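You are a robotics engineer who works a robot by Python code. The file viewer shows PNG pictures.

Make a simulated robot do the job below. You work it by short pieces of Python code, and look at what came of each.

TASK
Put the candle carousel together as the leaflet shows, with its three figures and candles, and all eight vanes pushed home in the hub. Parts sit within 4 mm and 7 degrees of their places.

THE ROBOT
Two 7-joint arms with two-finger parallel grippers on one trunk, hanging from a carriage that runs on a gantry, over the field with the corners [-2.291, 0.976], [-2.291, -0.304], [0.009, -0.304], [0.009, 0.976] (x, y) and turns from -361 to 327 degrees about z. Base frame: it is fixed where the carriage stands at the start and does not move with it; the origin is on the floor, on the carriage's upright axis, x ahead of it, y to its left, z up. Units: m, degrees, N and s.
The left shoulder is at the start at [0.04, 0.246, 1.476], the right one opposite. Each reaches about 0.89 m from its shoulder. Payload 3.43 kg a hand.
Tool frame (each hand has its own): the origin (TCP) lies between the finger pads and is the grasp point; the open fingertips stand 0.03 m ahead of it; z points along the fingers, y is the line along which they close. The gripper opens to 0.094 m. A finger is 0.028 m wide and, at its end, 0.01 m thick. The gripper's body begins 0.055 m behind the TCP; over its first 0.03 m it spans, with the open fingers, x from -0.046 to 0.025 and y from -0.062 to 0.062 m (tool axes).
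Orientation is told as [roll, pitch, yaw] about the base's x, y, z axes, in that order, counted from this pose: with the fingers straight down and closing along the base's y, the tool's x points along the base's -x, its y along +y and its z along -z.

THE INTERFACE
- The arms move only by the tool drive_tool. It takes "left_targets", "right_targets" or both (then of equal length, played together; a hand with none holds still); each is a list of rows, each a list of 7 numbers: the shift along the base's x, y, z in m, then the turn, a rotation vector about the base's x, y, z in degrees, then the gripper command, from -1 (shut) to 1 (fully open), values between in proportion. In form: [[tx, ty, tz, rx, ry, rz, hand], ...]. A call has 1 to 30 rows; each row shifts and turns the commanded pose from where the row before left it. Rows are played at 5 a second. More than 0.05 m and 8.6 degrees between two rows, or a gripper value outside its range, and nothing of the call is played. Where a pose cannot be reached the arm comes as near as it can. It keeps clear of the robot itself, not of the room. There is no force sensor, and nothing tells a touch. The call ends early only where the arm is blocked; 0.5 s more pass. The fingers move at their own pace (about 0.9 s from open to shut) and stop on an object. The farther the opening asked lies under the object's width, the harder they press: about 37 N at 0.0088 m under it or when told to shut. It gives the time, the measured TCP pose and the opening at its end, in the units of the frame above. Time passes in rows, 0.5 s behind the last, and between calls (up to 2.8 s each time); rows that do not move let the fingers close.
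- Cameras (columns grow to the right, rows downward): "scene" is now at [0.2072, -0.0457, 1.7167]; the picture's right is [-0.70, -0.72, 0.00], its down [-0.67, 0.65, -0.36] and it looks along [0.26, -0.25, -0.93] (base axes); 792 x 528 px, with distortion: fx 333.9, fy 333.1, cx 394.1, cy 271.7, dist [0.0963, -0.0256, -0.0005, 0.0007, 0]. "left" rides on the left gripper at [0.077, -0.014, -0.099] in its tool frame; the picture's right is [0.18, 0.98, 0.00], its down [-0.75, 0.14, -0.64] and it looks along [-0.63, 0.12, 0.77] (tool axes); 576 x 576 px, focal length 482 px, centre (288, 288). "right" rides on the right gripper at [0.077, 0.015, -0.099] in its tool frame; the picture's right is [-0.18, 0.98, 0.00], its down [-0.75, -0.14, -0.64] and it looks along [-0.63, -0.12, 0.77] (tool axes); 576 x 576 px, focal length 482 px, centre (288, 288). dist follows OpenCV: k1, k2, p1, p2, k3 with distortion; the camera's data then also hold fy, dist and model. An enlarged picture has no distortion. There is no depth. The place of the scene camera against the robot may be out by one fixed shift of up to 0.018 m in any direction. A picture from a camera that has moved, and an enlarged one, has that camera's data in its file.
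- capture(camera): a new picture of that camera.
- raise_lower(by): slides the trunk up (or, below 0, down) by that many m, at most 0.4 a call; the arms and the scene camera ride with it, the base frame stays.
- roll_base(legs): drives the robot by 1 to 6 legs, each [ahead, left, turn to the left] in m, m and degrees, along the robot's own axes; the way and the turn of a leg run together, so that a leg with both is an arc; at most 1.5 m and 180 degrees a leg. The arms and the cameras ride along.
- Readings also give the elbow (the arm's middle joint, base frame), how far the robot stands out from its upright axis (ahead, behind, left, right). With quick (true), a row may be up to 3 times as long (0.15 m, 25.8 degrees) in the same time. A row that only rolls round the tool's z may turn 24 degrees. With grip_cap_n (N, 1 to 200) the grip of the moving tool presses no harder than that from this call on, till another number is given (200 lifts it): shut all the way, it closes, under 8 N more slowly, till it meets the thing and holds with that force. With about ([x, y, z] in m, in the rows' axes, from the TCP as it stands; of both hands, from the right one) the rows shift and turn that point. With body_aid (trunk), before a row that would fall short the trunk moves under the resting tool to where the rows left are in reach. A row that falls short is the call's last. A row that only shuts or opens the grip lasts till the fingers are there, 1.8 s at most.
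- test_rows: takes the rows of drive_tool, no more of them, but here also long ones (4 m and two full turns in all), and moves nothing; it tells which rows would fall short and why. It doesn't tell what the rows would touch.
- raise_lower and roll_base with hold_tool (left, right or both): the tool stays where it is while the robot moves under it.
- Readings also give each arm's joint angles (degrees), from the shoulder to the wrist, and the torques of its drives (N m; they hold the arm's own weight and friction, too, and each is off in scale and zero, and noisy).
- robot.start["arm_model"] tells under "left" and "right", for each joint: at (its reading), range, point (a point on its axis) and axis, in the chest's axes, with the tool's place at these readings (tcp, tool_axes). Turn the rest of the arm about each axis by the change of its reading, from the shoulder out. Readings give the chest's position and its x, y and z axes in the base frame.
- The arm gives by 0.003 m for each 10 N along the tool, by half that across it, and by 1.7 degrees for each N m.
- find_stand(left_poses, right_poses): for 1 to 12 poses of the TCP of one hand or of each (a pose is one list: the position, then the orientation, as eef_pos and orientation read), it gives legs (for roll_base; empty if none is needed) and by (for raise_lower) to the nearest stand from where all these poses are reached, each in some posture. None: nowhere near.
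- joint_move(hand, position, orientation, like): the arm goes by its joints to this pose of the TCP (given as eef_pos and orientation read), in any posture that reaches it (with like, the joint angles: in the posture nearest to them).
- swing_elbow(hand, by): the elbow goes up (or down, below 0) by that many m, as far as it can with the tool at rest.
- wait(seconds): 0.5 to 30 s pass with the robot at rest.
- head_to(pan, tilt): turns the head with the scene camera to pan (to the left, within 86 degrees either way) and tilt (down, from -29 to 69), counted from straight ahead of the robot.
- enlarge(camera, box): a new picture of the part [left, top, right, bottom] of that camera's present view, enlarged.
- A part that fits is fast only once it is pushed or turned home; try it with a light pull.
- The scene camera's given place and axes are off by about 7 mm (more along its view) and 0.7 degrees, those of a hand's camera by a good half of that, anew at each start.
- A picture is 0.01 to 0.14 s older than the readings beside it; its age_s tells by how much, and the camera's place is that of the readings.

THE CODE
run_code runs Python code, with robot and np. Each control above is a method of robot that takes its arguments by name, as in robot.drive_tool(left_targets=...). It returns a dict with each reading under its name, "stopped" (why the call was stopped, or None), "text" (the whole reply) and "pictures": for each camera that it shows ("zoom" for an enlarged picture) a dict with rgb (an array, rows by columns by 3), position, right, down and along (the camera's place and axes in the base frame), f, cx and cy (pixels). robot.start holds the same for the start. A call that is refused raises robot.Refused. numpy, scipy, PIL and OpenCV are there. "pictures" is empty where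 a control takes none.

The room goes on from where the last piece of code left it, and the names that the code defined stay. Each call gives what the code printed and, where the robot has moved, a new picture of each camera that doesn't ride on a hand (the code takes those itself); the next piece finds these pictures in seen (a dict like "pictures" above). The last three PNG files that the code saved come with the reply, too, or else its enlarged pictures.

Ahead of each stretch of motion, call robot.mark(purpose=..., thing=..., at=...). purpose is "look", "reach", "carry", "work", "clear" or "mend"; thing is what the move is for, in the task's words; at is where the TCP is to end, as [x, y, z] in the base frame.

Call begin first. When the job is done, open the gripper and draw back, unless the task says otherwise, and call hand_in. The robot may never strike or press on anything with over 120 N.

Request:
begin()

```text
The code runs in /workdir/runs/start0.
clock: 0.0
left_eef_pos: [0.4561, 0.0801, 1.0545]
left_orientation: [0.1, -0.1, 0.0]
left_opening: 0.0937
left_joint angles: [10.7, -4.3, -21.3, 98.6, -0.1, -110.1, 21.8]
left_joint torques: [11.14, -3.63, 1.2, 8.88, 0.07, 0.04, -0.09]
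left_elbow: [0.131, 0.2097, 1.1499]
right_eef_pos: [0.4977, -0.4401, 1.0034]
right_orientation: [0.1, 0.0, 0.0]
right_opening: 0.0942
right_joint angles: [16.8, 7.1, 21.4, 81.4, 1.9, -99.6, -24.4]
right_joint torques: [15.22, 6.73, 0.7, 11.08, 0.04, -0.06, -0.01]
right_elbow: [0.1639, -0.3019, 1.165]
trunk travel left (down, up): [-0.629, 0.152]
robot x, y, heading: [-0.0006, 0.0011, 0.0]
stands out: [0.549, 0.094, 0.308, 0.502]
chest position: [0.0004, -0.0011, 1.4758]
chest axes: [[1.0, 0.0, 0.0], [0.0, 1.0, 0.0], [0.0, 0.0, 1.0]]
head pan, tilt: [-44.1, 68.6]
at 0 s; pictures: scene
```

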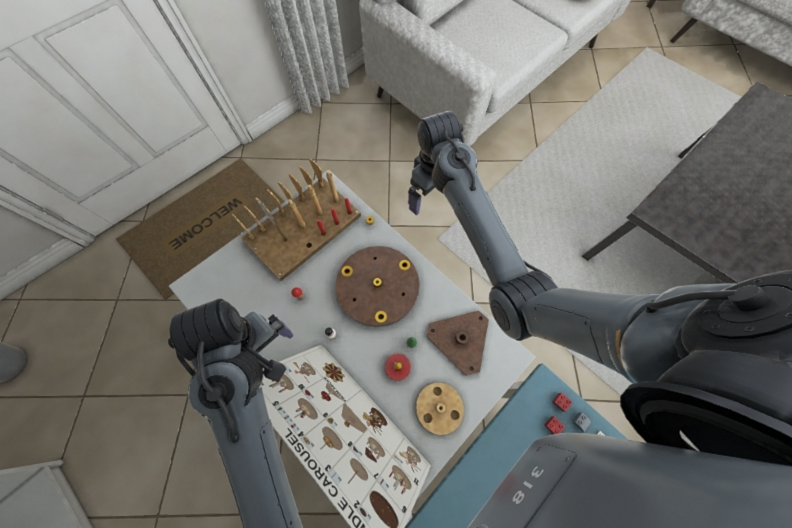

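```python
print(robot.start.keys())
print(robot.start['text'])
print(robot.start['arm_model'])
p=robot.start['pictures']['scene']
print({k:v for k,v in p.items() if k!='rgb'})
from PIL import Image
import cv2
def save(p,name):
    Image.fromarray(p['rgb'].astype(np.uint8)).save(name)
r=robot.enlarge(camera='scene',box=[250,335,440,528]); save(r['pictures']['zoom'],'a.png')
print({k:v for k,v in r['pictures']['zoom'].items() if k!='rgb'}, r['pictures']['zoom']['rgb'].shape)
r=robot.enlarge(camera='scene',box=[220,145,390,295]); save(r['pictures']['zoom'],'b.png')
r=robot.enlarge(camera='scene',box=[280,235,500,445]); save(r['pictures']['zoom'],'c.png')
```

```text
dict_keys(['stopped', 'text', 'clock', 'left_eef_pos', 'left_orientation', 'left_opening', 'left_joint angles', 'left_joint torques', 'left_elbow', 'right_eef_pos', 'right_orientation', 'right_opening', 'right_joint angles', 'right_joint torques', 'right_elbow', 'trunk travel left (down, up)', 'robot x, y, heading', 'stands out', 'chest position', 'chest axes', 'head pan, tilt', 'pictures', 'arm_model'])
clock: 0.0
left_eef_pos: [0.4561, 0.0801, 1.0545]
left_orientation: [0.1, -0.1, 0.0]
left_opening: 0.0937
left_joint angles: [10.7, -4.3, -21.3, 98.6, -0.1, -110.1, 21.8]
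left_joint torques: [11.14, -3.63, 1.2, 8.88, 0.07, 0.04, -0.09]
left_elbow: [0.131, 0.2097, 1.1499]
right_eef_pos: [0.4977, -0.4401, 1.0034]
right_orientation: [0.1, 0.0, 0.0]
right_opening: 0.0942
right_joint angles: [16.8, 7.1, 21.4, 81.4, 1.9, -99.6, -24.4]
right_joint torques: [15.22, 6.73, 0.7, 11.08, 0.04, -0.06, -0.01]
right_elbow: [0.1639, -0.3019, 1.165]
trunk travel left (down, up): [-0.629, 0.152]
robot x, y, heading: [-0.0006, 0.0011, 0.0]
stands out: [0.549, 0.094, 0.308, 0.502]
chest position: [0.0004, -0.0011, 1.4758]
chest axes: [[1.0, 0.0, 0.0], [0.0, 1.0, 0.0], [0.0, 0.0, 1.0]]
head pan, tilt: [-44.1, 68.6]
{'left': {'at': [10.73, -4.29, -21.32, 98.58, -0.12, -110.13, 21.85], 'range': [[-66.0, 170.0], [-23.0, 147.0], [-147.0, 147.0], [2.0, 144.0], [-84.0, 84.0], [-115.0, 115.0], [-172.0, 172.0]], 'point': [[0.04, 0.1732, 0.0], [0.04, 0.2462, 0.0], [0.0589, 0.2386, -0.0996], [0.1314, 0.2095, -0.3257], [0.3883, 0.1072, -0.2576], [0.4564, 0.0799, -0.2307], [0.4564, 0.0799, -0.2857]], 'axis': [[0.0, -1.0, 0.0], [0.9825, 0.0, 0.1862], [-0.1857, 0.0748, 0.9798], [-0.3702, -0.9289, 0.0008], [-0.3195, 0.1281, 0.9389], [-0.3721, -0.9282, 0.0], [0.0, 0.0, 1.0]], 'slides': [False, False, False, False, False, False, False], 'tcp': [0.4564, 0.0799, -0.4207], 'tool_axes': [[-1.0, 0.0, 0.0], [0.0, 1.0, 0.0], [0.0, 0.0, -1.0]]}, 'right': {'at': [16.82, 7.09, 21.4, 81.39, 1.89, -99.61, -24.35], 'range': [[-66.0, 170.0], [-23.0, 147.0], [-147.0, 147.0], [2.0, 144.0], [-84.0, 84.0], [-115.0, 115.0], [-172.0, 172.0]], 'point': [[0.04, -0.1732, 0.0], [0.04, -0.2462, 0.0], [0.0692, -0.2587, -0.0965], [0.1647, -0.2993, -0.312], [0.4274, -0.408, -0.2956], [0.4977, -0.4398, -0.2826], [0.4977, -0.4397, -0.3376]], 'axis': [[0.0, -1.0, 0.0], [-0.9572, 0.0, -0.2894], [0.2871, -0.1235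, -0.9499], [-0.3825, -0.924, 0.0045], [0.1525, -0.0679, -0.986], [-0.4123, -0.9111, -0.001], [0.0004, 0.0009, -1.0]], 'slides': [False, False, False, False, False, False, False], 'tcp': [0.4977, -0.4396, -0.4726], 'tool_axes': [[-1.0, -0.0001, -0.0004], [-0.0001, 1.0, 0.0009], [0.0004, 0.0009, -1.0]]}}
{'position': array([ 0.2072, -0.0457,  1.7167]), 'right': array([-0.6959, -0.7182,  0.    ]), 'down': array([-0.6688,  0.648 , -0.3646]), 'along': array([ 0.2618, -0.2537, -0.9312]), 'f': 333.9, 'cx': 394.1, 'cy': 271.7, 'fy': 333.1, 'dist': array([ 0.0963, -0.0256, -0.0005,  0.0007,  0.    ]), 'model': 'radial', 'age_s': 0.025}
{'position': array([ 0.2072, -0.0457,  1.7167]), 'right': array([-0.6959, -0.7182,  0.    ]), 'down': array([-0.6688,  0.648 , -0.3646]), 'along': array([ 0.2618, -0.2537, -0.9312]), 'f': 952.2, 'cx': 532.6, 'cy': -177.7, 'age_s': 0.025} (524, 792, 3)
at 0 s; pictures: a.png, b.png, c.png
```

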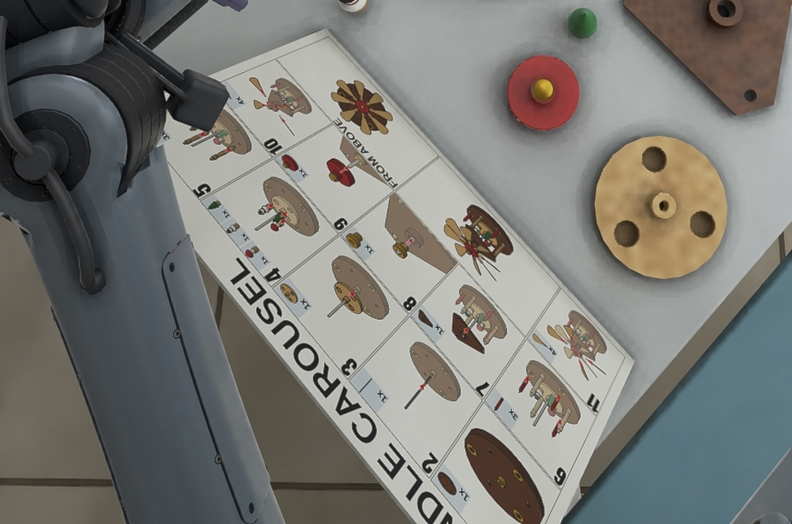

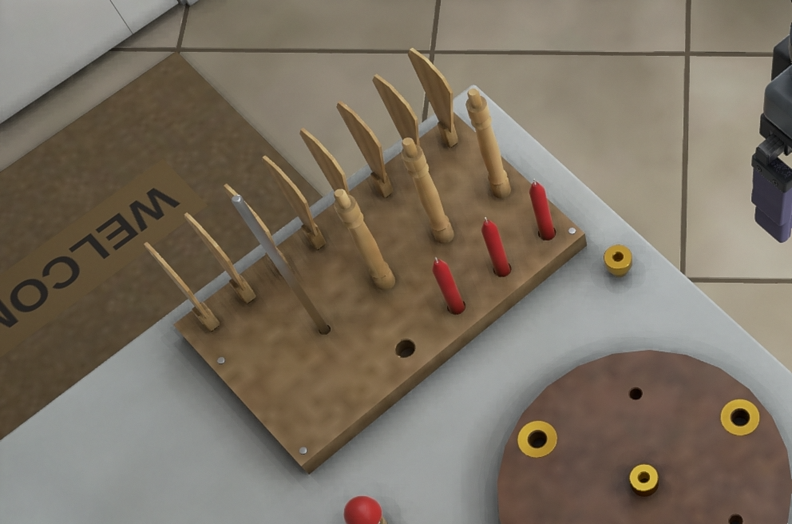

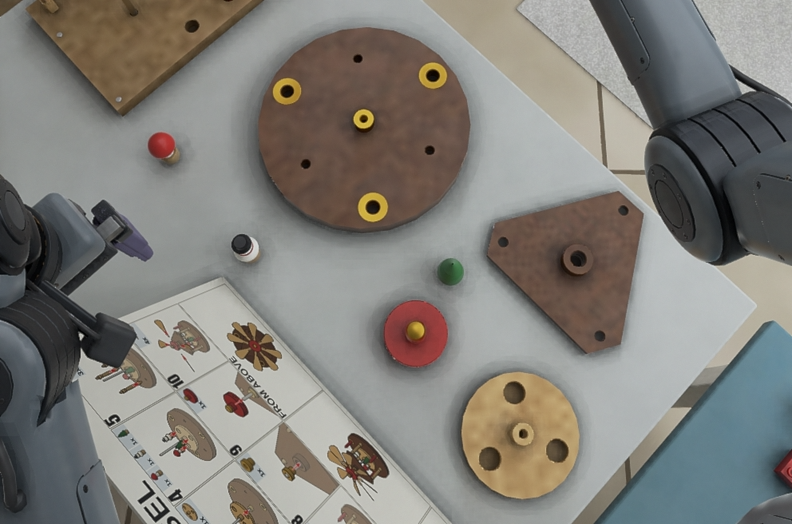

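```python
pl=robot.capture(camera='left'); print(pl['text']); pl=pl['pictures']['left']; save(pl,'a.png')
pr=robot.capture(camera='right')['pictures']['right']; save(pr,'b.png')
print({k:v for k,v in pl.items() if k!='rgb'})
print({k:v for k,v in pr.items() if k!='rgb'})
```

```text
taken
{'position': array([0.3798, 0.0666, 1.1541]), 'right': array([-1.834e-01,  9.830e-01, -5.000e-04]), 'down': array([0.7537, 0.141 , 0.6419]), 'along': array([ 0.6312,  0.1174, -0.7668]), 'f': 481.8, 'cx': 288.0, 'cy': 288.0, 'age_s': 0.017}
{'position': array([ 0.4199, -0.4249,  1.1022]), 'right': array([0.1846, 0.9828, 0.0017]), 'down': array([ 0.7538, -0.1427,  0.6414]), 'along': array([ 0.6306, -0.1171, -0.7672]), 'f': 481.8, 'cx': 288.0, 'cy': 288.0, 'age_s': 0.024}
at 0 s; pictures: a.png, b.png
```

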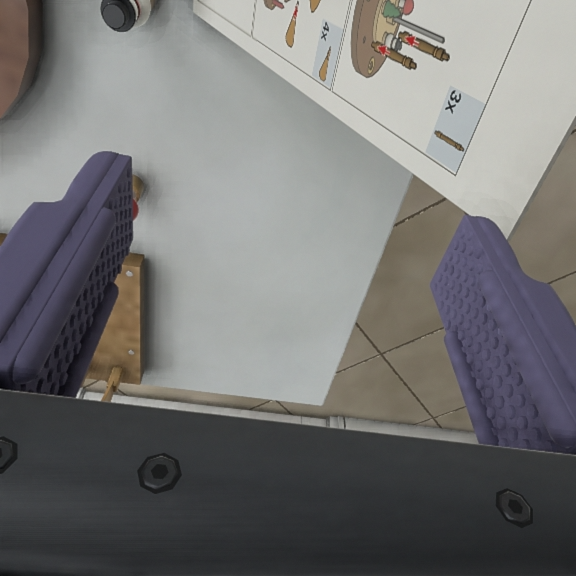

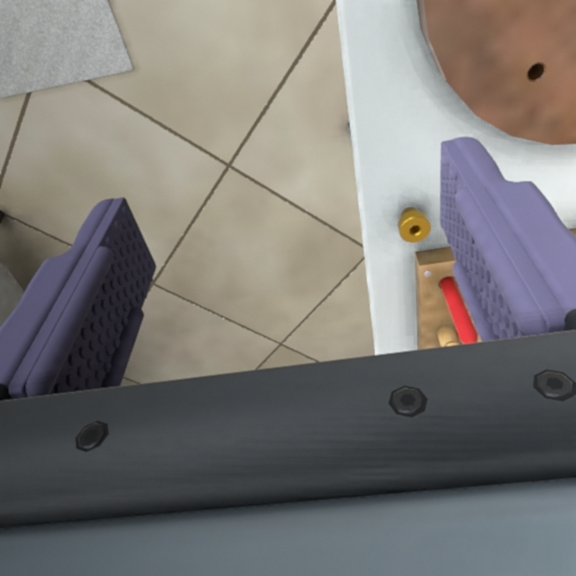

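```python
def camdata(p): return {k:v for k,v in p.items() if k!='rgb'}
def ray(p,u,v):
    if 'dist' in p and p.get('dist') is not None:
        K=np.array([[p['f'],0,p['cx']],[0,p.get('fy',p['f']),p['cy']],[0,0,1]])
        x,y=cv2.undistortPointsIter(np.array([[[u,v]]],float),K,np.array(p['dist']),None,None,(3,100,1e-10))[0,0]
    else:
        x=(u-p['cx'])/p['f']; y=(v-p['cy'])/p.get('fy',p['f'])
    d=np.array(p['along'])+x*np.array(p['right'])+y*np.array(p['down'])
    return d/np.linalg.norm(d)
def onz(p,u,v,z):
    d=ray(p,u,v); o=np.array(p['position']); return o+d*(z-o[2])/d[2]
def proj(p,P):
    P=np.atleast_2d(np.array(P,float))-np.array(p['position'])
    c=np.stack([P@np.array(p['right']),P@np.array(p['down']),P@np.array(p['along'])],-1)
    x=c[:,0]/c[:,2]; y=c[:,1]/c[:,2]
    if p.get('dist') is not None:
        k1,k2,p1,p2,k3=p['dist']; r2=x*x+y*y; s=1+k1*r2+k2*r2**2+k3*r2**3
        x,y=x*s+2*p1*x*y+p2*(r2+2*x*x), y*s+p1*(r2+2*y*y)+2*p2*x*y
    return np.stack([p['cx']+p['f']*x,p['cy']+p.get('fy',p['f'])*y],-1)
def tri(obs):
    A=np.zeros((3,3));b=np.zeros(3)
    for p,u,v in obs:
        d=ray(p,u,v);M=np.eye(3)-np.outer(d,d);A+=M;b+=M@np.array(p['position'])
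    X=np.linalg.solve(A,b)
    return X,[np.round(proj(p,X)[0]-[u,v],1) for p,u,v in obs]
def zoom(cam,box):
    return robot.enlarge(camera=cam,box=[float(b) for b in box])['pictures']['zoom']
z1=zoom('scene',[265,340,365,440]); z2=zoom('scene',[320,385,420,485]); z3=zoom('scene',[340,440,440,528])
for z,n in zip([z1,z2,z3],'abc'):
    print(camdata(z),z['rgb'].shape); save(z,n+'.png')
```

```text
{'position': array([ 0.2072, -0.0457,  1.7167]), 'right': array([-0.6959, -0.7182,  0.    ]), 'down': array([-0.6688,  0.648 , -0.3646]), 'along': array([ 0.2618, -0.2537, -0.9312]), 'f': 1788.6, 'cx': 812.6, 'cy': -361.0, 'age_s': 0.025} (524, 792, 3)
{'position': array([ 0.2072, -0.0457,  1.7167]), 'right': array([-0.6959, -0.7182,  0.    ]), 'down': array([-0.6688,  0.648 , -0.3646]), 'along': array([ 0.2618, -0.2537, -0.9312]), 'f': 1839.2, 'cx': 526.8, 'cy': -617.2, 'age_s': 0.025} (524, 792, 3)
{'position': array([ 0.2072, -0.0457,  1.7167]), 'right': array([-0.6959, -0.7182,  0.    ]), 'down': array([-0.6688,  0.648 , -0.3646]), 'along': array([ 0.2618, -0.2537, -0.9312]), 'f': 2150.9, 'cx': 422.2, 'cy': -1062.4, 'age_s': 0.025} (524, 792, 3)
at 0 s; pictures: a.png, b.png, c.png
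```

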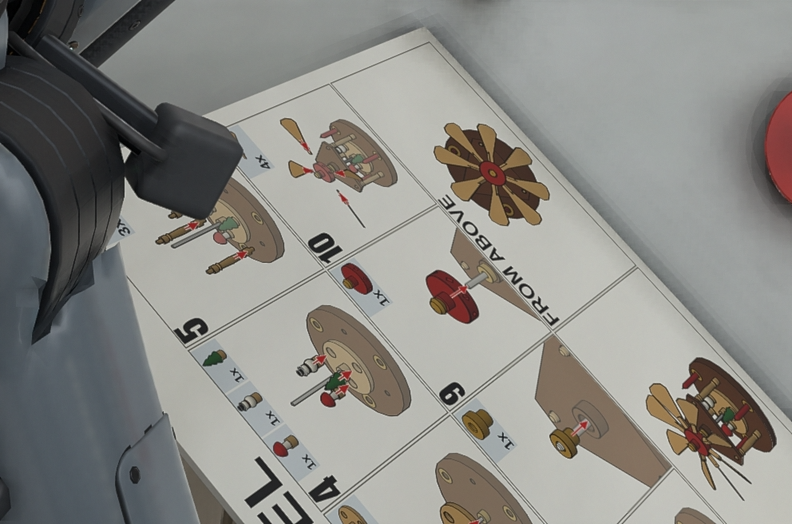

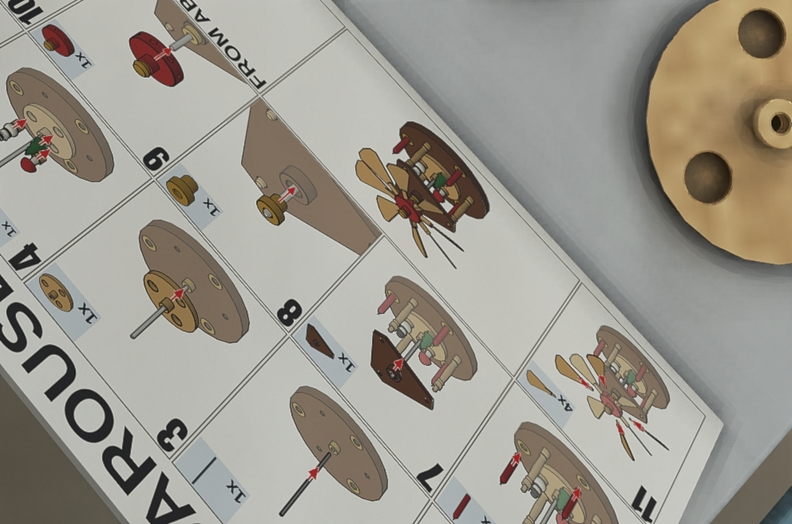

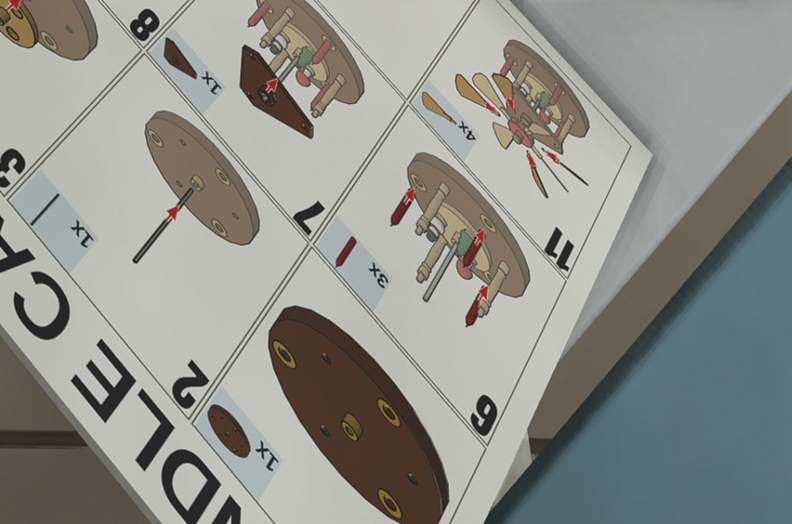

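```python
S0=robot.capture(camera='scene')['pictures']['scene']
def norm_of(p,u,v):
    d=ray(p,u,v); return np.array([d@p['right'],d@p['down']])/(d@p['along'])
tiles=[]
for (l,t) in [(245,335),(300,345),(260,400),(325,400),(290,440),(330,440)]:
    tiles.append(zoom('scene',[l,t,l+132,t+88]))
# grid points in leaflet: (col,row)
src=np.array([norm_of(z1,331,84),norm_of(z1,190,346),norm_of(z3,567,277),norm_of(z3,190,421)])
print(src)
# leaflet: panel 10 right... columns: 5 in a row. use panel corners
pts=[(norm_of(z1,331,84),(5,2)),(norm_of(z1,190,346),(4,0)),(norm_of(z3,567,277),(0,2)),(norm_of(z3,190,421),(1,0)),(norm_of(z3,312,246),(1,1)),(norm_of(z1,327,270),(4,1)),(norm_of(z3,405,103),(1,2))]
H,_=cv2.findHomography(np.array([[60+c*400,200+r*400] for _,(c,r) in pts],float),np.array([a for a,_ in pts]))
W,Hh=2140,1500
uu,vv=np.meshgrid(np.arange(W),np.arange(Hh))
q=np.stack([uu,vv,np.ones_like(uu)],-1)@H.T; q=q[...,:2]/q[...,2:]
out=np.zeros((Hh,W,3),np.uint8)
for t in tiles:
    mx=(t['cx']+t['f']*q[...,0]).astype(np.float32); my=(t['cy']+t['f']*q[...,1]).astype(np.float32)
    im=cv2.remap(t['rgb'],mx,my,cv2.INTER_CUBIC); m=(mx>1)&(my>1)&(mx<t['rgb'].shape[1]-2)&(my<t['rgb'].shape[0]-2)
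    out[m]=im[m]
Image.fromarray(out).save('leaf.png')
Image.fromarray(out[150:1450,0:1100]).save('a.png'); Image.fromarray(out[150:1450,1000:2140]).save('b.png')
```

```text
[[-0.26924777  0.24884069]
 [-0.34808006  0.39533486]
 [ 0.06735881  0.62279148]
 [-0.1079212   0.68974237]]
at 0 s; pictures: a.png, b.png
```

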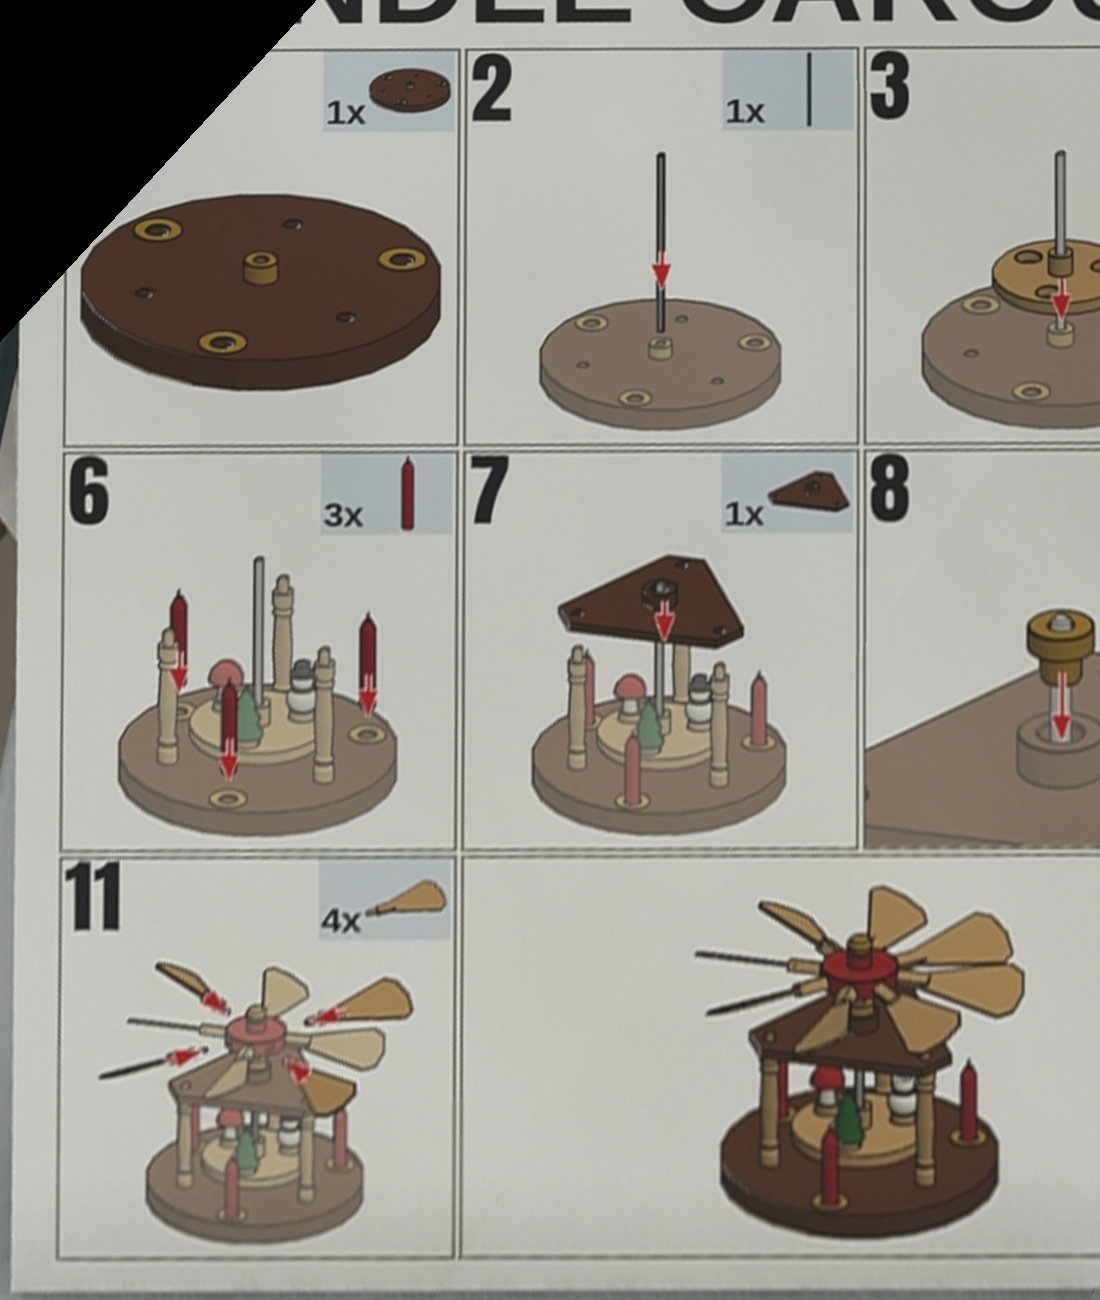

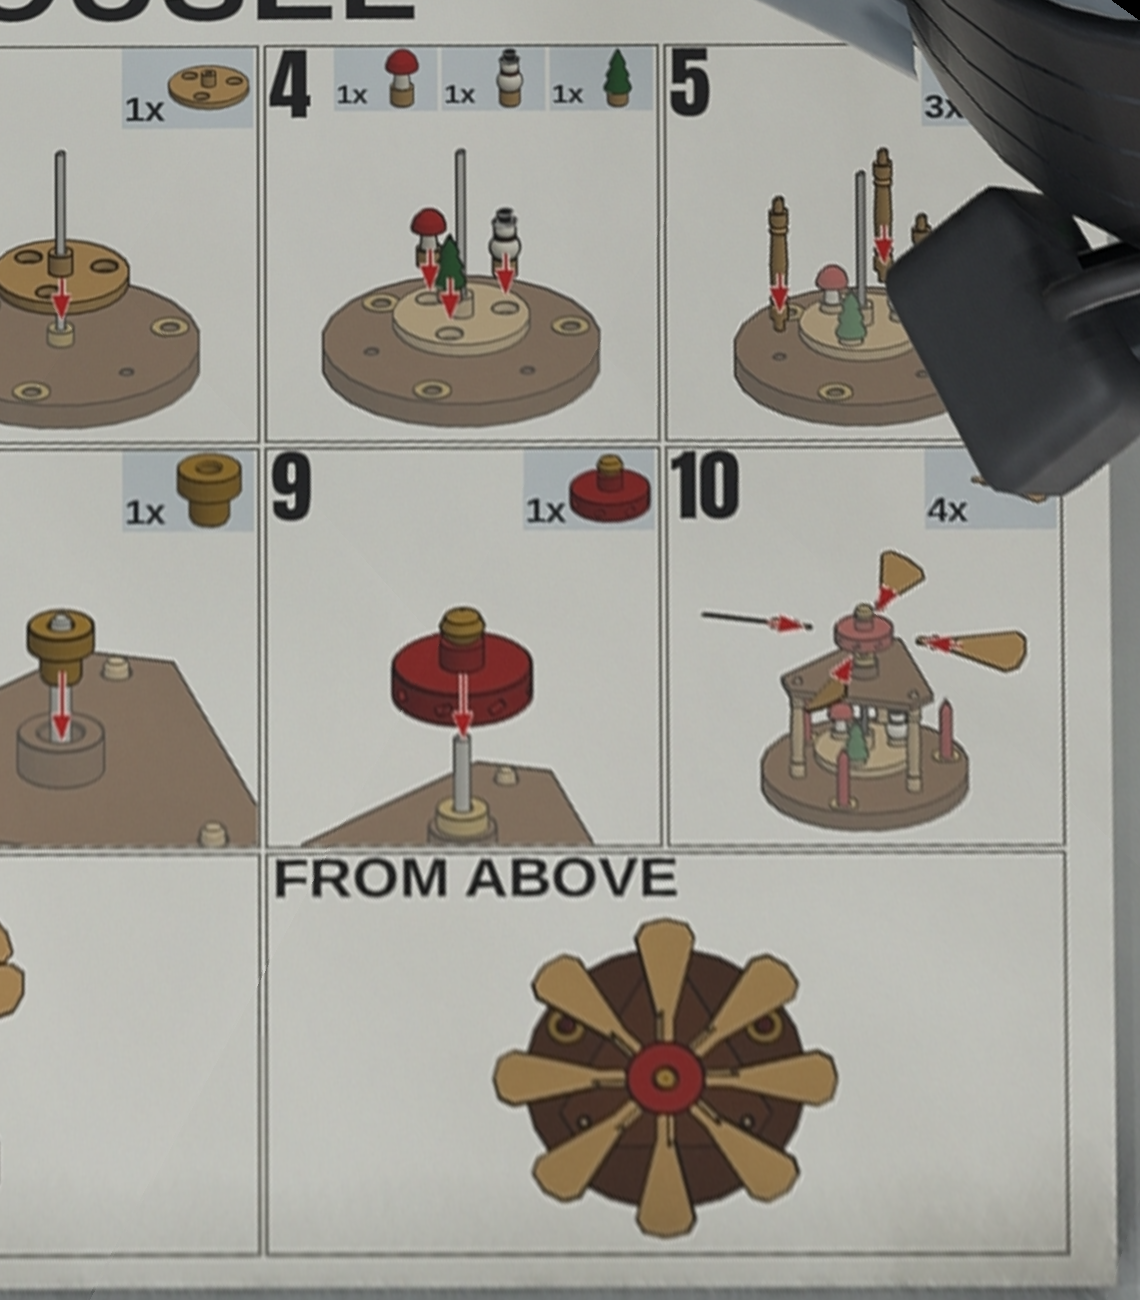

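```python
Z={}
Z['rackL']=zoom('scene',[225,190,357,278]); Z['rackR']=zoom('scene',[265,150,397,238]); Z['base']=zoom('scene',[311,242,443,330])
for k,n in zip(['rackL','rackR','base'],'abc'): save(Z[k],n+'.png'); print(camdata(Z[k]))
```

```text
{'position': array([ 0.2072, -0.0457,  1.7167]), 'right': array([-0.6959, -0.7182,  0.    ]), 'down': array([-0.6688,  0.648 , -0.3646]), 'along': array([ 0.2618, -0.2537, -0.9312]), 'f': 1995.4, 'cx': 1001.0, 'cy': 485.8, 'age_s': 0.025}
{'position': array([ 0.2072, -0.0457,  1.7167]), 'right': array([-0.6959, -0.7182,  0.    ]), 'down': array([-0.6688,  0.648 , -0.3646]), 'along': array([ 0.2618, -0.2537, -0.9312]), 'f': 2006.3, 'cx': 769.8, 'cy': 723.9, 'age_s': 0.025}
{'position': array([ 0.2072, -0.0457,  1.7167]), 'right': array([-0.6959, -0.7182,  0.    ]), 'down': array([-0.6688,  0.648 , -0.3646]), 'along': array([ 0.2618, -0.2537, -0.9312]), 'f': 1986.5, 'cx': 496.7, 'cy': 177.0, 'age_s': 0.025}
at 0 s; pictures: a.png, b.png, c.png
```

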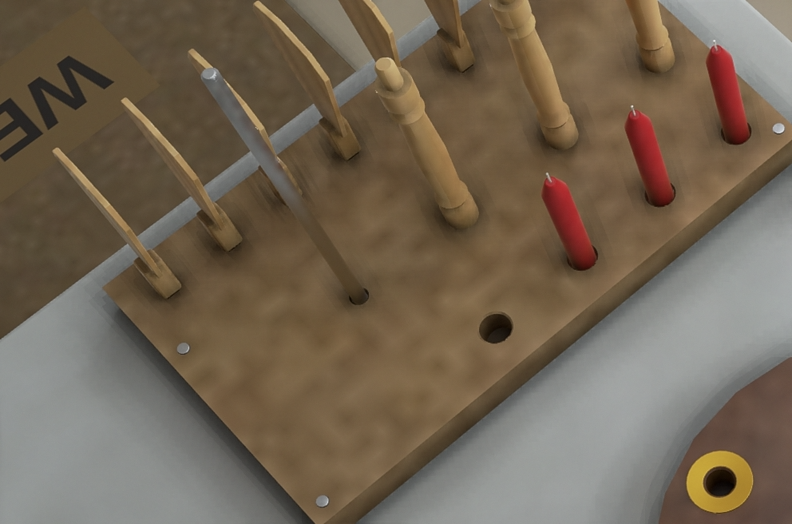

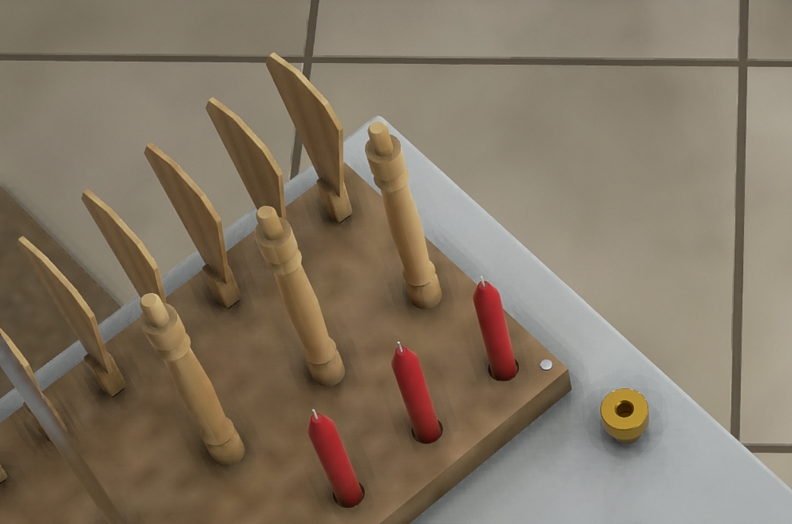

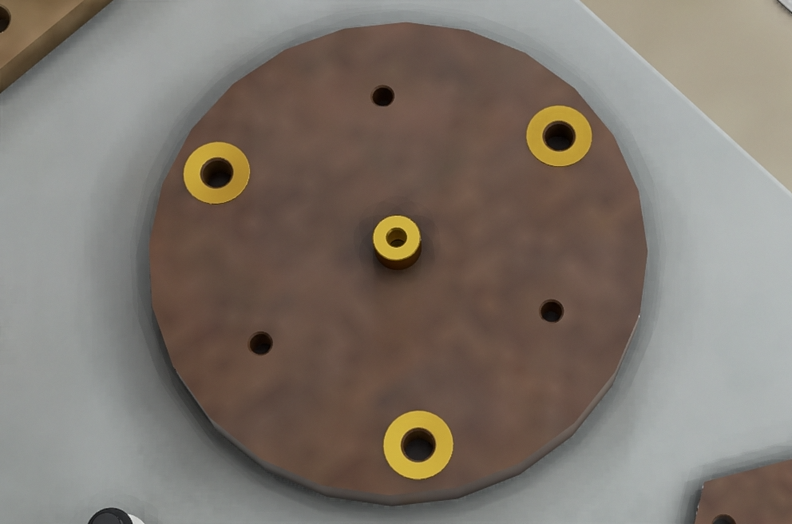

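```python
Z['fig']=zoom('scene',[255,270,387,358]); Z['top']=zoom('scene',[375,300,507,388]); Z['tt']=zoom('scene',[360,350,492,438])
for k,n in zip(['fig','top','tt'],'abc'): save(Z[k],n+'.png'); print(camdata(Z[k]))
```

```text
{'position': array([ 0.2072, -0.0457,  1.7167]), 'right': array([-0.6959, -0.7182,  0.    ]), 'down': array([-0.6688,  0.648 , -0.3646]), 'along': array([ 0.2618, -0.2537, -0.9312]), 'f': 1993.6, 'cx': 826.3, 'cy': 10.3, 'age_s': 0.025}
{'position': array([ 0.2072, -0.0457,  1.7167]), 'right': array([-0.6959, -0.7182,  0.    ]), 'down': array([-0.6688,  0.648 , -0.3646]), 'along': array([ 0.2618, -0.2537, -0.9312]), 'f': 2004.4, 'cx': 118.1, 'cy': -168.8, 'age_s': 0.025}
{'position': array([ 0.2072, -0.0457,  1.7167]), 'right': array([-0.6959, -0.7182,  0.    ]), 'down': array([-0.6688,  0.648 , -0.3646]), 'along': array([ 0.2618, -0.2537, -0.9312]), 'f': 2025.7, 'cx': 205.5, 'cy': -468.5, 'age_s': 0.025}
at 0 s; pictures: a.png, b.png, c.png
```

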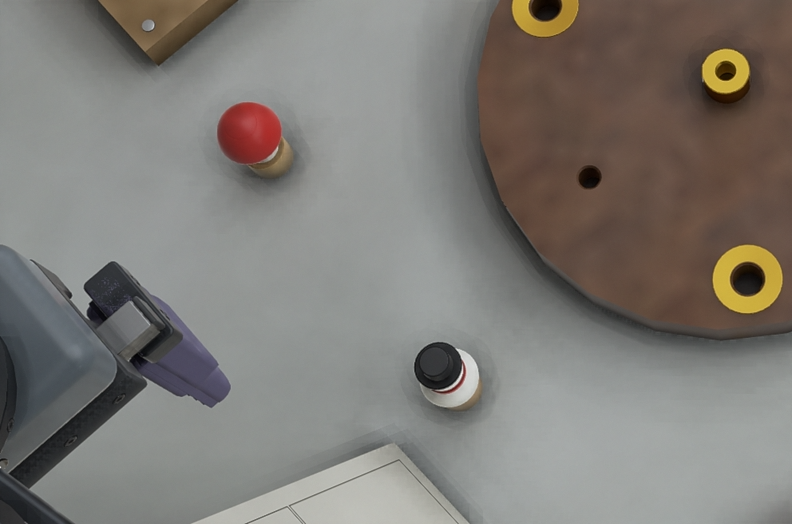

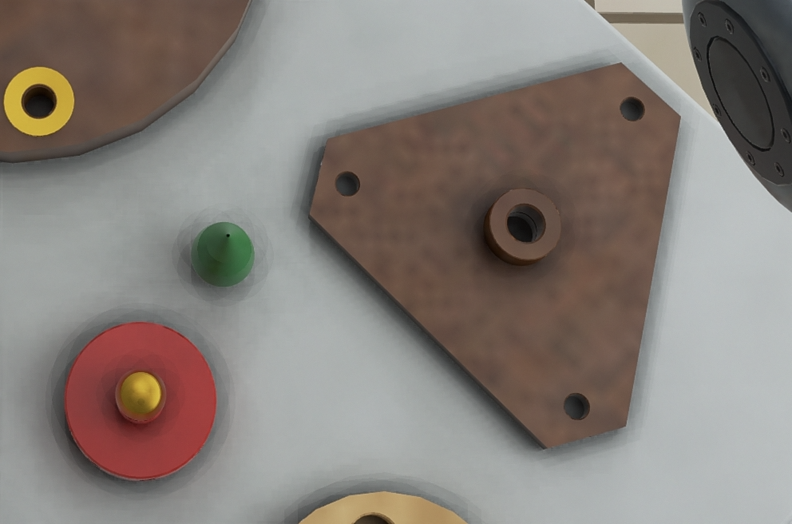

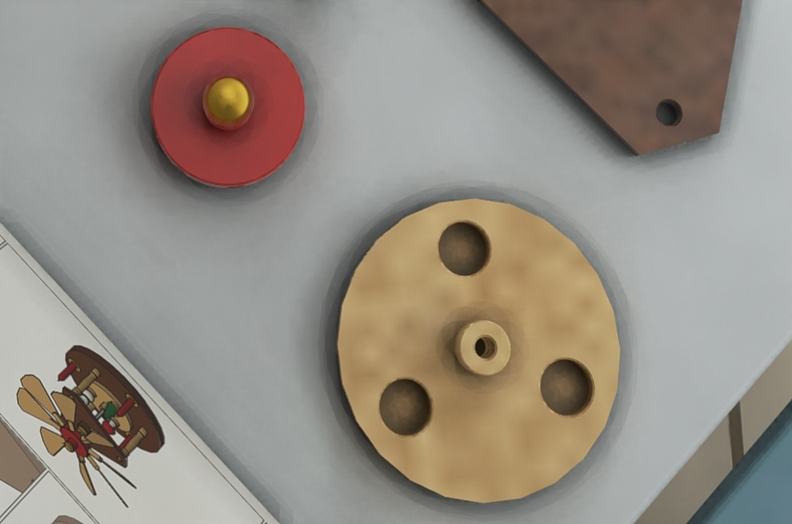

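```python
print('hole',tri([(Z['base'],383,96),(pr,536,71)]))
print('bush',tri([(Z['rackR'],624,409),(pr,415,229)]))
print('screwR',tri([(Z['rackR'],546,365),(pr,427,273)]))
print('screwL1',tri([(Z['rackL'],322,501),(pl,129,273)]))
print('screwL2',tri([(Z['rackL'],183,348),(pl,130,352)]))
print('snow',tri([(Z['fig'],438,364),(pl,114,14)]))
print('table corner',tri([(S0,169,286),(pl,323,405)]))
zr=zoom('right',[360,160,530,360]); save(zr,'a.png'); print(camdata(zr),zr['rgb'].shape)
zl=zoom('left',[60,230,200,410]); save(zl,'b.png'); print(camdata(zl),zl['rgb'].shape)
```

```text
hole (array([ 0.53873473, -0.28841906,  0.78516681]), [array([3.4, 4. ]), array([-0. ,  4.6])])
bush (array([ 0.64653317, -0.36629757,  0.78481592]), [array([3.5, 9.8]), array([-1.5,  6.8])])
screwR (array([ 0.6990308 , -0.35616404,  0.77782154]), [array([ 2.6, 10.6]), array([-2. ,  6.4])])
screwL1 (array([ 0.72539705, -0.0469295 ,  0.74262664]), [array([-9.2, -0.3]), array([-2.8, -3.2])])
screwL2 (array([ 0.84001803, -0.04608053,  0.75477688]), [array([-9.3,  1. ]), array([-3. , -2.4])])
snow (array([ 0.47438945, -0.04448349,  0.75911622]), [array([0.9, 1.4]), array([-0.2,  1.2])])
table corner (array([0.90696701, 0.20666038, 0.7521265 ]), [array([-2. ,  1.6]), array([-4.8, -0.4])])
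{'position': array([ 0.4199, -0.4249,  1.1022]), 'right': array([0.1846, 0.9828, 0.0017]), 'down': array([ 0.7538, -0.1427,  0.6414]), 'along': array([ 0.6306, -0.1171, -0.7672]), 'f': 1387.6, 'cx': -164.2, 'cy': 368.6, 'age_s': 0.024} (576, 576, 3)
{'position': array([0.3798, 0.0666, 1.1541]), 'right': array([-1.834e-01,  9.830e-01, -5.000e-04]), 'down': array([0.7537, 0.141 , 0.6419]), 'along': array([ 0.6312,  0.1174, -0.7668]), 'f': 1541.8, 'cx': 793.6, 'cy': 185.6, 'age_s': 0.017} (576, 576, 3)
at 0 s; pictures: a.png, b.png
```

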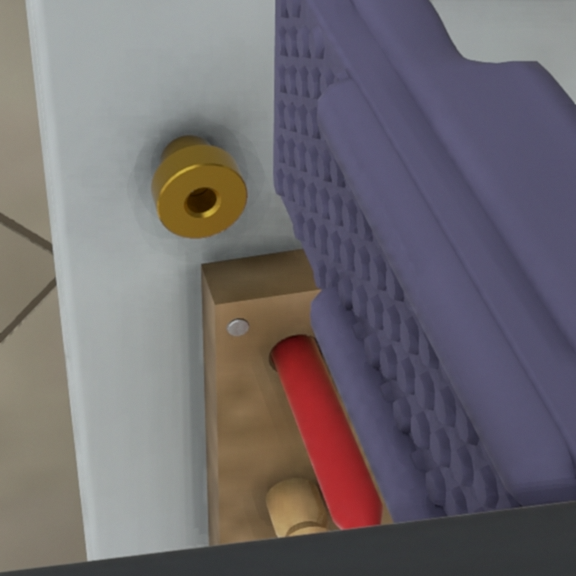

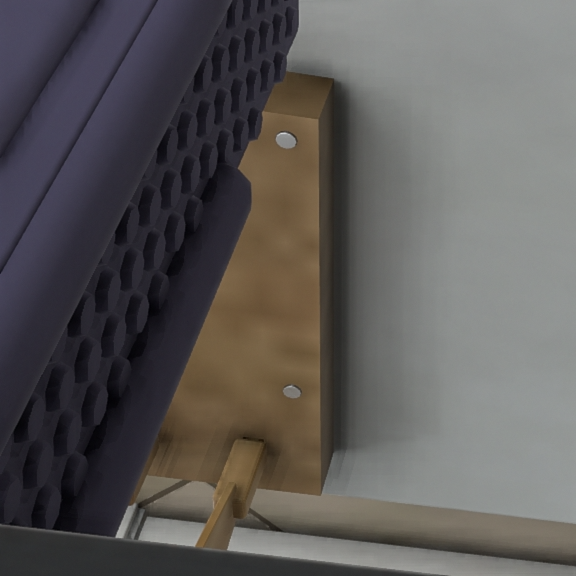

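```python
np.set_printoptions(precision=4,suppress=True,linewidth=170)
zt=0.75
def show(n,p,u,v,z): 
    X=onz(p,u,v,z); print(n,X); return X
b=Z['base']
c=show('bush0',b,396,237,zt+0.04)
for uv in [(383,96),(552,311),(260,343)]: show('pil hole',b,*uv,zt+.025)
for uv in [(216,172),(559,135),(418,444)]: show('cand hole',b,*uv,zt+.025)
show('rim',b,150,262,zt+.025);show('rim',b,647,252,zt+.025)
for n,uv in [('shaft',(359,296)),('empty',(495,327)),('c1',(582,257)),('c2',(660,194)),('c3',(736,132)),('p1',(461,213)),('p2',(561,134)),('p3',(657,57)),('v1',(166,287)),('v2',(228,240)),('v4',(345,150)),('v6',(461,62))]: show(n,Z['rackL'],*uv,zt+.025)
show('v8',Z['rackR'],340,212,zt+.025)
show('bush',Z['rackR'],624,409,zt+.025)
show('mush',Z['fig'],271,157,zt+.005);show('snow',Z['fig'],458,386,zt+.005);show('tree',Z['top'],223,255,zt+.015)
show('hub',Z['top'],141,400,zt+.02);show('hubrim',Z['top'],65,400,zt+.02);show('top',Z['top'],524,222,zt+.03)
for uv in [(347,184),(632,108),(576,406)]: show('top hole',Z['top'],*uv,zt+.01)
show('tt',Z['tt'],485,347,zt+.03)
for uv in [(464,248),(567,387),(405,406),(338,345)]: show('tt hole',Z['tt'],*uv,zt+.012)
for uv in [(169,286),(329,170),(535,356),(414,488)]: show('table',S0,*uv,zt)
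for uv in [(541,364),(412,518)]: show('blue',S0,*uv,zt)
# heights along verticals
def height(p,xy,u,v):
    d=ray(p,u,v);o=p['position'];t=((np.array(xy)-o[:2])@d[:2])/(d[:2]@d[:2]);return o+t*d
print('shaft top',height(Z['rackL'],onz(Z['rackL'],359,296,zt+.025)[:2],210,73))
print('pil top',height(Z['rackL'],onz(Z['rackL'],461,213,zt+.025)[:2],385,65))
print('cand top',height(Z['rackL'],onz(Z['rackL'],582,257,zt+.025)[:2],549,180))
print('vane top',height(Z['rackL'],onz(Z['rackL'],166,287,zt+.025)[:2],62,157))
```

```text
bush0 [ 0.4795 -0.2402  0.79  ]
pil hole [ 0.5452 -0.2913  0.775 ]
pil hole [ 0.4016 -0.2723  0.775 ]
pil hole [ 0.49   -0.1573  0.775 ]
cand hole [ 0.5735 -0.2014  0.775 ]
cand hole [ 0.4663 -0.3413  0.775 ]
cand hole [ 0.3988 -0.1784  0.775 ]
rim [ 0.5599 -0.1458  0.775 ]
rim [ 0.3905 -0.3283  0.775 ]
shaft [ 0.7842 -0.1342  0.775 ]
empty [ 0.7202 -0.1742  0.775 ]
c1 [ 0.7203 -0.2333  0.775 ]
c2 [ 0.7205 -0.2878  0.775 ]
c3 [ 0.721  -0.3426  0.775 ]
p1 [ 0.7858 -0.2038  0.775 ]
p2 [ 0.7864 -0.2734  0.775 ]
p3 [ 0.7874 -0.3429  0.775 ]
v1 [ 0.8593 -0.0643  0.775 ]
v2 [ 0.8593 -0.1045  0.775 ]
v4 [ 0.8602 -0.1828  0.775 ]
v6 [ 0.8604 -0.263   0.775 ]
v8 [ 0.8605 -0.3436  0.775 ]
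bush [ 0.6569 -0.3724  0.775 ]
mush [ 0.6152 -0.0517  0.755 ]
snow [ 0.4614 -0.0446  0.755 ]
tree [ 0.2865 -0.1913  0.765 ]
hub [ 0.2658 -0.1171  0.77  ]
hubrim [ 0.29   -0.0922  0.77  ]
top [ 0.1983 -0.3006  0.78  ]
top hole [ 0.2693 -0.2587  0.76  ]
top hole [ 0.1984 -0.3852  0.76  ]
top hole [ 0.125  -0.2599  0.76  ]
tt [ 0.1173 -0.1256  0.78  ]
tt hole [ 0.15   -0.1503  0.762 ]
tt hole [ 0.0798 -0.1409  0.762 ]
tt hole [ 0.1235 -0.0849  0.762 ]
tt hole [ 0.1609 -0.0815  0.762 ]
table [0.9092 0.2006 0.75  ]
table [ 0.9108 -0.4115  0.75  ]
table [ 0.0261 -0.4144  0.75  ]
table [0.0419 0.0478 0.75  ]
blue [ 0.0022 -0.4087  0.75  ]
blue [0.0052 0.0922 0.75  ]
shaft top [ 0.7843 -0.1337  0.9862]
pil top [ 0.7859 -0.2037  0.9163]
cand top [ 0.7205 -0.2329  0.8559]
vane top [ 0.8592 -0.0667  0.9047]
at 0 s; pictures: none, as the robot has not moved
```

```python
from scipy.spatial.transform import Rotation as Rot
from scipy.optimize import least_squares
AM=robot.start['arm_model']
R0=np.diag([-1.,1,-1])
def ori2R(o): return Rot.from_euler('xyz',o,degrees=True).as_matrix()@R0
def R2ori(R): return Rot.from_matrix(R@R0.T).as_euler('xyz',degrees=True)
def rv(v): return Rot.from_rotvec(np.radians(v)).as_matrix()
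def Rz(a): return rv([0,0,a])
def fk(h,q):
    m=AM[h]; R=np.eye(3); t=np.zeros(3); pts=[]; axs=[]
    for i in range(7):
        p=np.array(m['point'][i]); a=np.array(m['axis'][i]); a=a/np.linalg.norm(a)
        pts.append(R@p+t); axs.append(R@a)
        Ri=cv2.Rodrigues(a*np.radians(q[i]-m['at'][i]))[0]
        t=R@(p-Ri@p)+t; R=R@Ri
    return R@np.array(m['tcp'])+t, R@np.array(m['tool_axes']).T, np.array(pts), np.array(axs)
def ik(h,P,R,stand,q0=None,margin=3):
    x,y,hd,cz=stand; Rc=Rz(hd); Pc=Rc.T@(np.array(P)-[x,y,cz]); Rt=Rc.T@R
    rg=np.array(AM[h]['range']); lo=rg[:,0]+margin; hi=rg[:,1]-margin
    q=np.clip(np.array(AM[h]['at'] if q0 is None else q0,float),lo,hi)
    for it in range(150):
        p,Rr,pts,axs=fk(h,q)
        e=np.r_[Pc-p,0.25*cv2.Rodrigues(Rt@Rr.T)[0].ravel()]
        if np.linalg.norm(e)<2e-4: break
        J=np.r_[np.cross(axs,p-pts).T,0.25*axs.T]
        act=np.ones(7)
        for k in range(3):
            Ja=J*act; dq=np.degrees(Ja.T@np.linalg.solve(Ja@Ja.T+2e-4*np.eye(6),e))
            bad=((q<=lo)&(dq<0))|((q>=hi)&(dq>0))
            if not bad.any(): break
            act[bad]=0
        dq*=min(1,15/np.abs(dq).max()); q=np.clip(q+dq,lo,hi)
    return q,np.linalg.norm(e),(Rc@pts.T).T+[x,y,cz]
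print(fk('left',AM['left']['at'])[2])
def TR(yaw,tilt=0,roll=0): # fingers lean forward (toward heading yaw) by tilt
    return Rz(yaw)@rv([0,-tilt,0])@R0@Rz(roll)
print(TR(0,30))
for stand in [(0,-0.2,0,1.3),(0,-0.25,-35,1.3),(0,-0.2,-45,1.3),(0,-0.2,45,1.3)]:
    print(stand)
    for n,P,R in [('shaft',(0.784,-0.134,0.96),TR(0,0)),('shaft15',(0.784,-0.134,0.96),TR(0,15)),('p3',(0.787,-0.343,0.90),TR(0,0)),('p3 15',(0.787,-0.343,0.90),TR(0,15)),('c3',(0.72,-0.343,0.85),TR(0,0)),('v1',(0.86,-0.064,0.89),TR(0,10)),('v8',(0.86,-0.344,0.89),TR(0,10)),('base',(0.48,-0.24,0.95),TR(0,0)),('tt',(0.117,-0.126,0.79),TR(0,40)),('ttL',(0.117,-0.126,0.79),TR(-70,40)),('ttR',(0.117,-0.126,0.79),TR(70,40)),('top',(0.198,-0.30,0.79),TR(0,0))]:
        s=''
        for h in ['left','right']:
            q,e,pts=ik(h,P,R,stand); s+=f' | {h} {e*1000:5.1f} {np.round(q).astype(int)}'
        print(f'{n:8s}',s)
```

```text
[[ 0.04    0.1732  0.    ]
 [ 0.04    0.2462  0.    ]
 [ 0.0589  0.2386 -0.0996]
 [ 0.1314  0.2095 -0.3257]
 [ 0.3883  0.1072 -0.2576]
 [ 0.4564  0.0799 -0.2307]
 [ 0.4564  0.0799 -0.2857]]
[[-0.866  0.     0.5  ]
 [ 0.     1.     0.   ]
 [-0.5    0.    -0.866]]
(0, -0.2, 0, 1.3)
shaft     | left  68.7 [ 74 -14  -4   8   0 -77  13] | right 108.4 [ 67 -19  -9  20   0 -82  23]
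shaft15   | left  31.0 [ 72 -14  -9   9   0 -65  16] | right  83.7 [ 66 -19 -16  20   1 -70  26]
p3        | left 163.2 [ 71 -20  -6   6 -20 -71  49] | right  71.7 [ 71  -8  -2   5   0 -72   8]
p3 15     | left 141.2 [ 67 -20 -16  11 -18 -62  51] | right  33.6 [ 70  -8  -5   5   0 -59   9]
c3        | left 137.2 [ 67 -20 -10   5 -26 -69  56] | right  30.6 [ 66  -8  -3   5   0 -70   9]
v1        | left 109.2 [ 69  -8  -4   9   0 -59   8] | right 192.3 [ 68 -20 -15   7   0 -59  28]
v8        | left 187.5 [ 67 -20 -13  11  -9 -58  39] | right 108.7 [ 63  -7  -5  20   0 -67   7]
base      | left  13.9 [  23  -14  -30   88    0 -112   33] | right  27.0 [  18   -7  -26   98    5 -112   22]
tt        | left   0.2 [  47    9 -144  120   -9 -109  151] | right   0.0 [-34  -3 -74  95  76 -17  -8]
ttL       | left   0.0 [-56  -7   6 124 -59 -41 -29] | right  70.2 [  10   -2  -92   83   -9 -112  167]
ttR       | left  62.5 [  12   26  -94  111   -6 -112  166] | right   0.2 [-61 -19 -19 117 -19 -47 -63]
top       | left   0.0 [  0   2 -67 100   4 -98  63] | right   0.0 [-23  21 -40 124   4 -93  41]
(0, -0.25, -35, 1.3)
shaft     | left   0.1 [  40   20   22   62    1 -106    5] | right 314.1 [ 63 -20 -69  44 -56 -34  99]
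shaft15   | left   0.1 [ 30  17  22  77   4 -97   4] | right 266.3 [ 60 -20 -76  49 -40 -34  90]
p3        | left   0.2 [ 65  10   5  13   3 -79  21] | right 291.5 [ 51 -20 -20  38 -43 -76  55]
p3 15     | left   0.2 [ 45   9   0  49   6 -81  24] | right 299.3 [ 59 -20 -19  24 -42 -69  57]
c3        | left   0.1 [ 41   5   6  49   7 -91  21] | right 297.5 [ 67 -20 -18   5 -52 -67  67]
v1        | left   0.0 [ 49  28  23  32   2 -77  -2] | right 369.3 [ 54 -20 -78  48 -30 -32  84]
v8        | left  35.6 [ 61  12   1  20   0 -71  25] | right 282.5 [ 57 -20 -43  29 -34 -49  53]
base      | left  43.6 [  -7   -3    8  127   -5 -112   31] | right  86.7 [  24  -20  -66   83   30 -103    4]
tt        | left  40.4 [  36   22 -144  121    3 -112  169] | right   0.0 [-56  -9 -58  94  37  -6 -39]
ttL       | left   0.1 [-60  51 -49 123  36  -8   0] | right  36.3 [   9  -20 -113   69  -16 -112  159]
ttR       | left  50.1 [   1   39  -94  120   28 -112  169] | right   0.0 [-58 -19 -34 106  -2 -62 -96]
top       | left   0.1 [-17  23 -51 122  12 -94  77] | right   0.0 [ -4   6 -62 105  -6 -98  33]
(0, -0.2, -45, 1.3)
shaft     | left   0.0 [  33   22   30   71    1 -110    7] | right 356.6 [ 68 -20 -85  48 -57 -23 107]
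shaft15   | left   0.0 [  24   19   29   84    8 -100    4] | right 310.8 [ 53 -20 -74  52 -42 -39  81]
p3        | left   0.0 [ 52  14  11  36   7 -89  20] | right 393.6 [ 62 -20 -13  20 -54 -73  64]
p3 15     | left   0.1 [ 39  14   5  57   8 -85  25] | right 243.3 [ 62 -20 -74  35 -42 -32  76]
c3        | left   0.1 [ 37   9  11  56   9 -93  22] | right 292.9 [ 49 -20 -32  32 -52 -69  59]
v1        | left   0.0 [ 36  29  34  49   5 -84  -3] | right 435.6 [ 50 -20 -75  48 -37 -44  83]
v8        | left  19.6 [ 59  19   5  21  -1 -72  27] | right 324.5 [ 55 -20 -54  34 -36 -44  56]
base      | left  43.2 [  -9   -4   13  129   -5 -112   35] | right 101.9 [  20  -20  -63   85    7 -100   14]
tt        | left  49.2 [  29   25 -132  118    1 -112  169] | right   0.0 [-59  -3 -52 104  26 -14 -46]
ttL       | left   0.2 [-24  48 -97 119  71 -18   6] | right  32.8 [  15  -15 -120   79  -10 -112  150]
ttR       | left  59.4 [  -6   34  -84  117   30 -112  169] | right   0.1 [ -56  -20  -29  109   -9  -73 -101]
top       | left   0.1 [-15  21 -50 120  17 -95  82] | right   0.1 [ -4   4 -59 104  -9 -98  22]
(0, -0.2, 45, 1.3)
shaft     | left 288.1 [ 65 -20 -71  42 -57 -31  88] | right   0.0 [  43   19   12   59   18 -106    6]
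shaft15   | left 257.7 [ 67 -20 -75  42 -47 -32  89] | right   0.0 [ 33  18   9  74  21 -97   8]
p3        | left 374.0 [ 53 -20 -88  56 -39 -32  95] | right   0.0 [  27   25   35   65   14 -102  -10]
p3 15     | left 376.1 [ 39 -20 -68  55 -30 -54  67] | right   0.1 [ 20  19  39  79  15 -91 -12]
c3        | left 347.9 [ 37 -20 -72  55 -41 -55  79] | right   0.0 [  16   17   38   79   15 -102  -11]
v1        | left 403.1 [ 55 -20 -28  29 -45 -64  59] | right  16.7 [ 59  19   6  21   0 -72  27]
v8        | left 406.4 [ 54 -20 -91  54 -29 -30  89] | right   0.1 [ 37  29  34  48  13 -84 -11]
base      | left 130.8 [ 17 -20 -72  86  11 -95  18] | right  40.6 [ -17   -3   19  135    7 -112   19]
tt        | left   0.0 [   2   30 -101  116   54  -45    1] | right  43.6 [  23   17 -108  108   -8 -112  155]
ttL       | left   4.7 [ -35  -20  -27  111   69  -99 -169] | right  83.9 [  -2   13  -71  100   16 -112  169]
ttR       | left  21.5 [  33    3 -123  103    7 -112  136] | right   0.0 [-62   2 -32 121  17 -21 -29]
top       | left   0.0 [  0 -11 -84  85 -10 -96  49] | right   0.1 [-61  16 -22 135  38 -70  34]
at 0 s; pictures: none, as the robot has not moved
```

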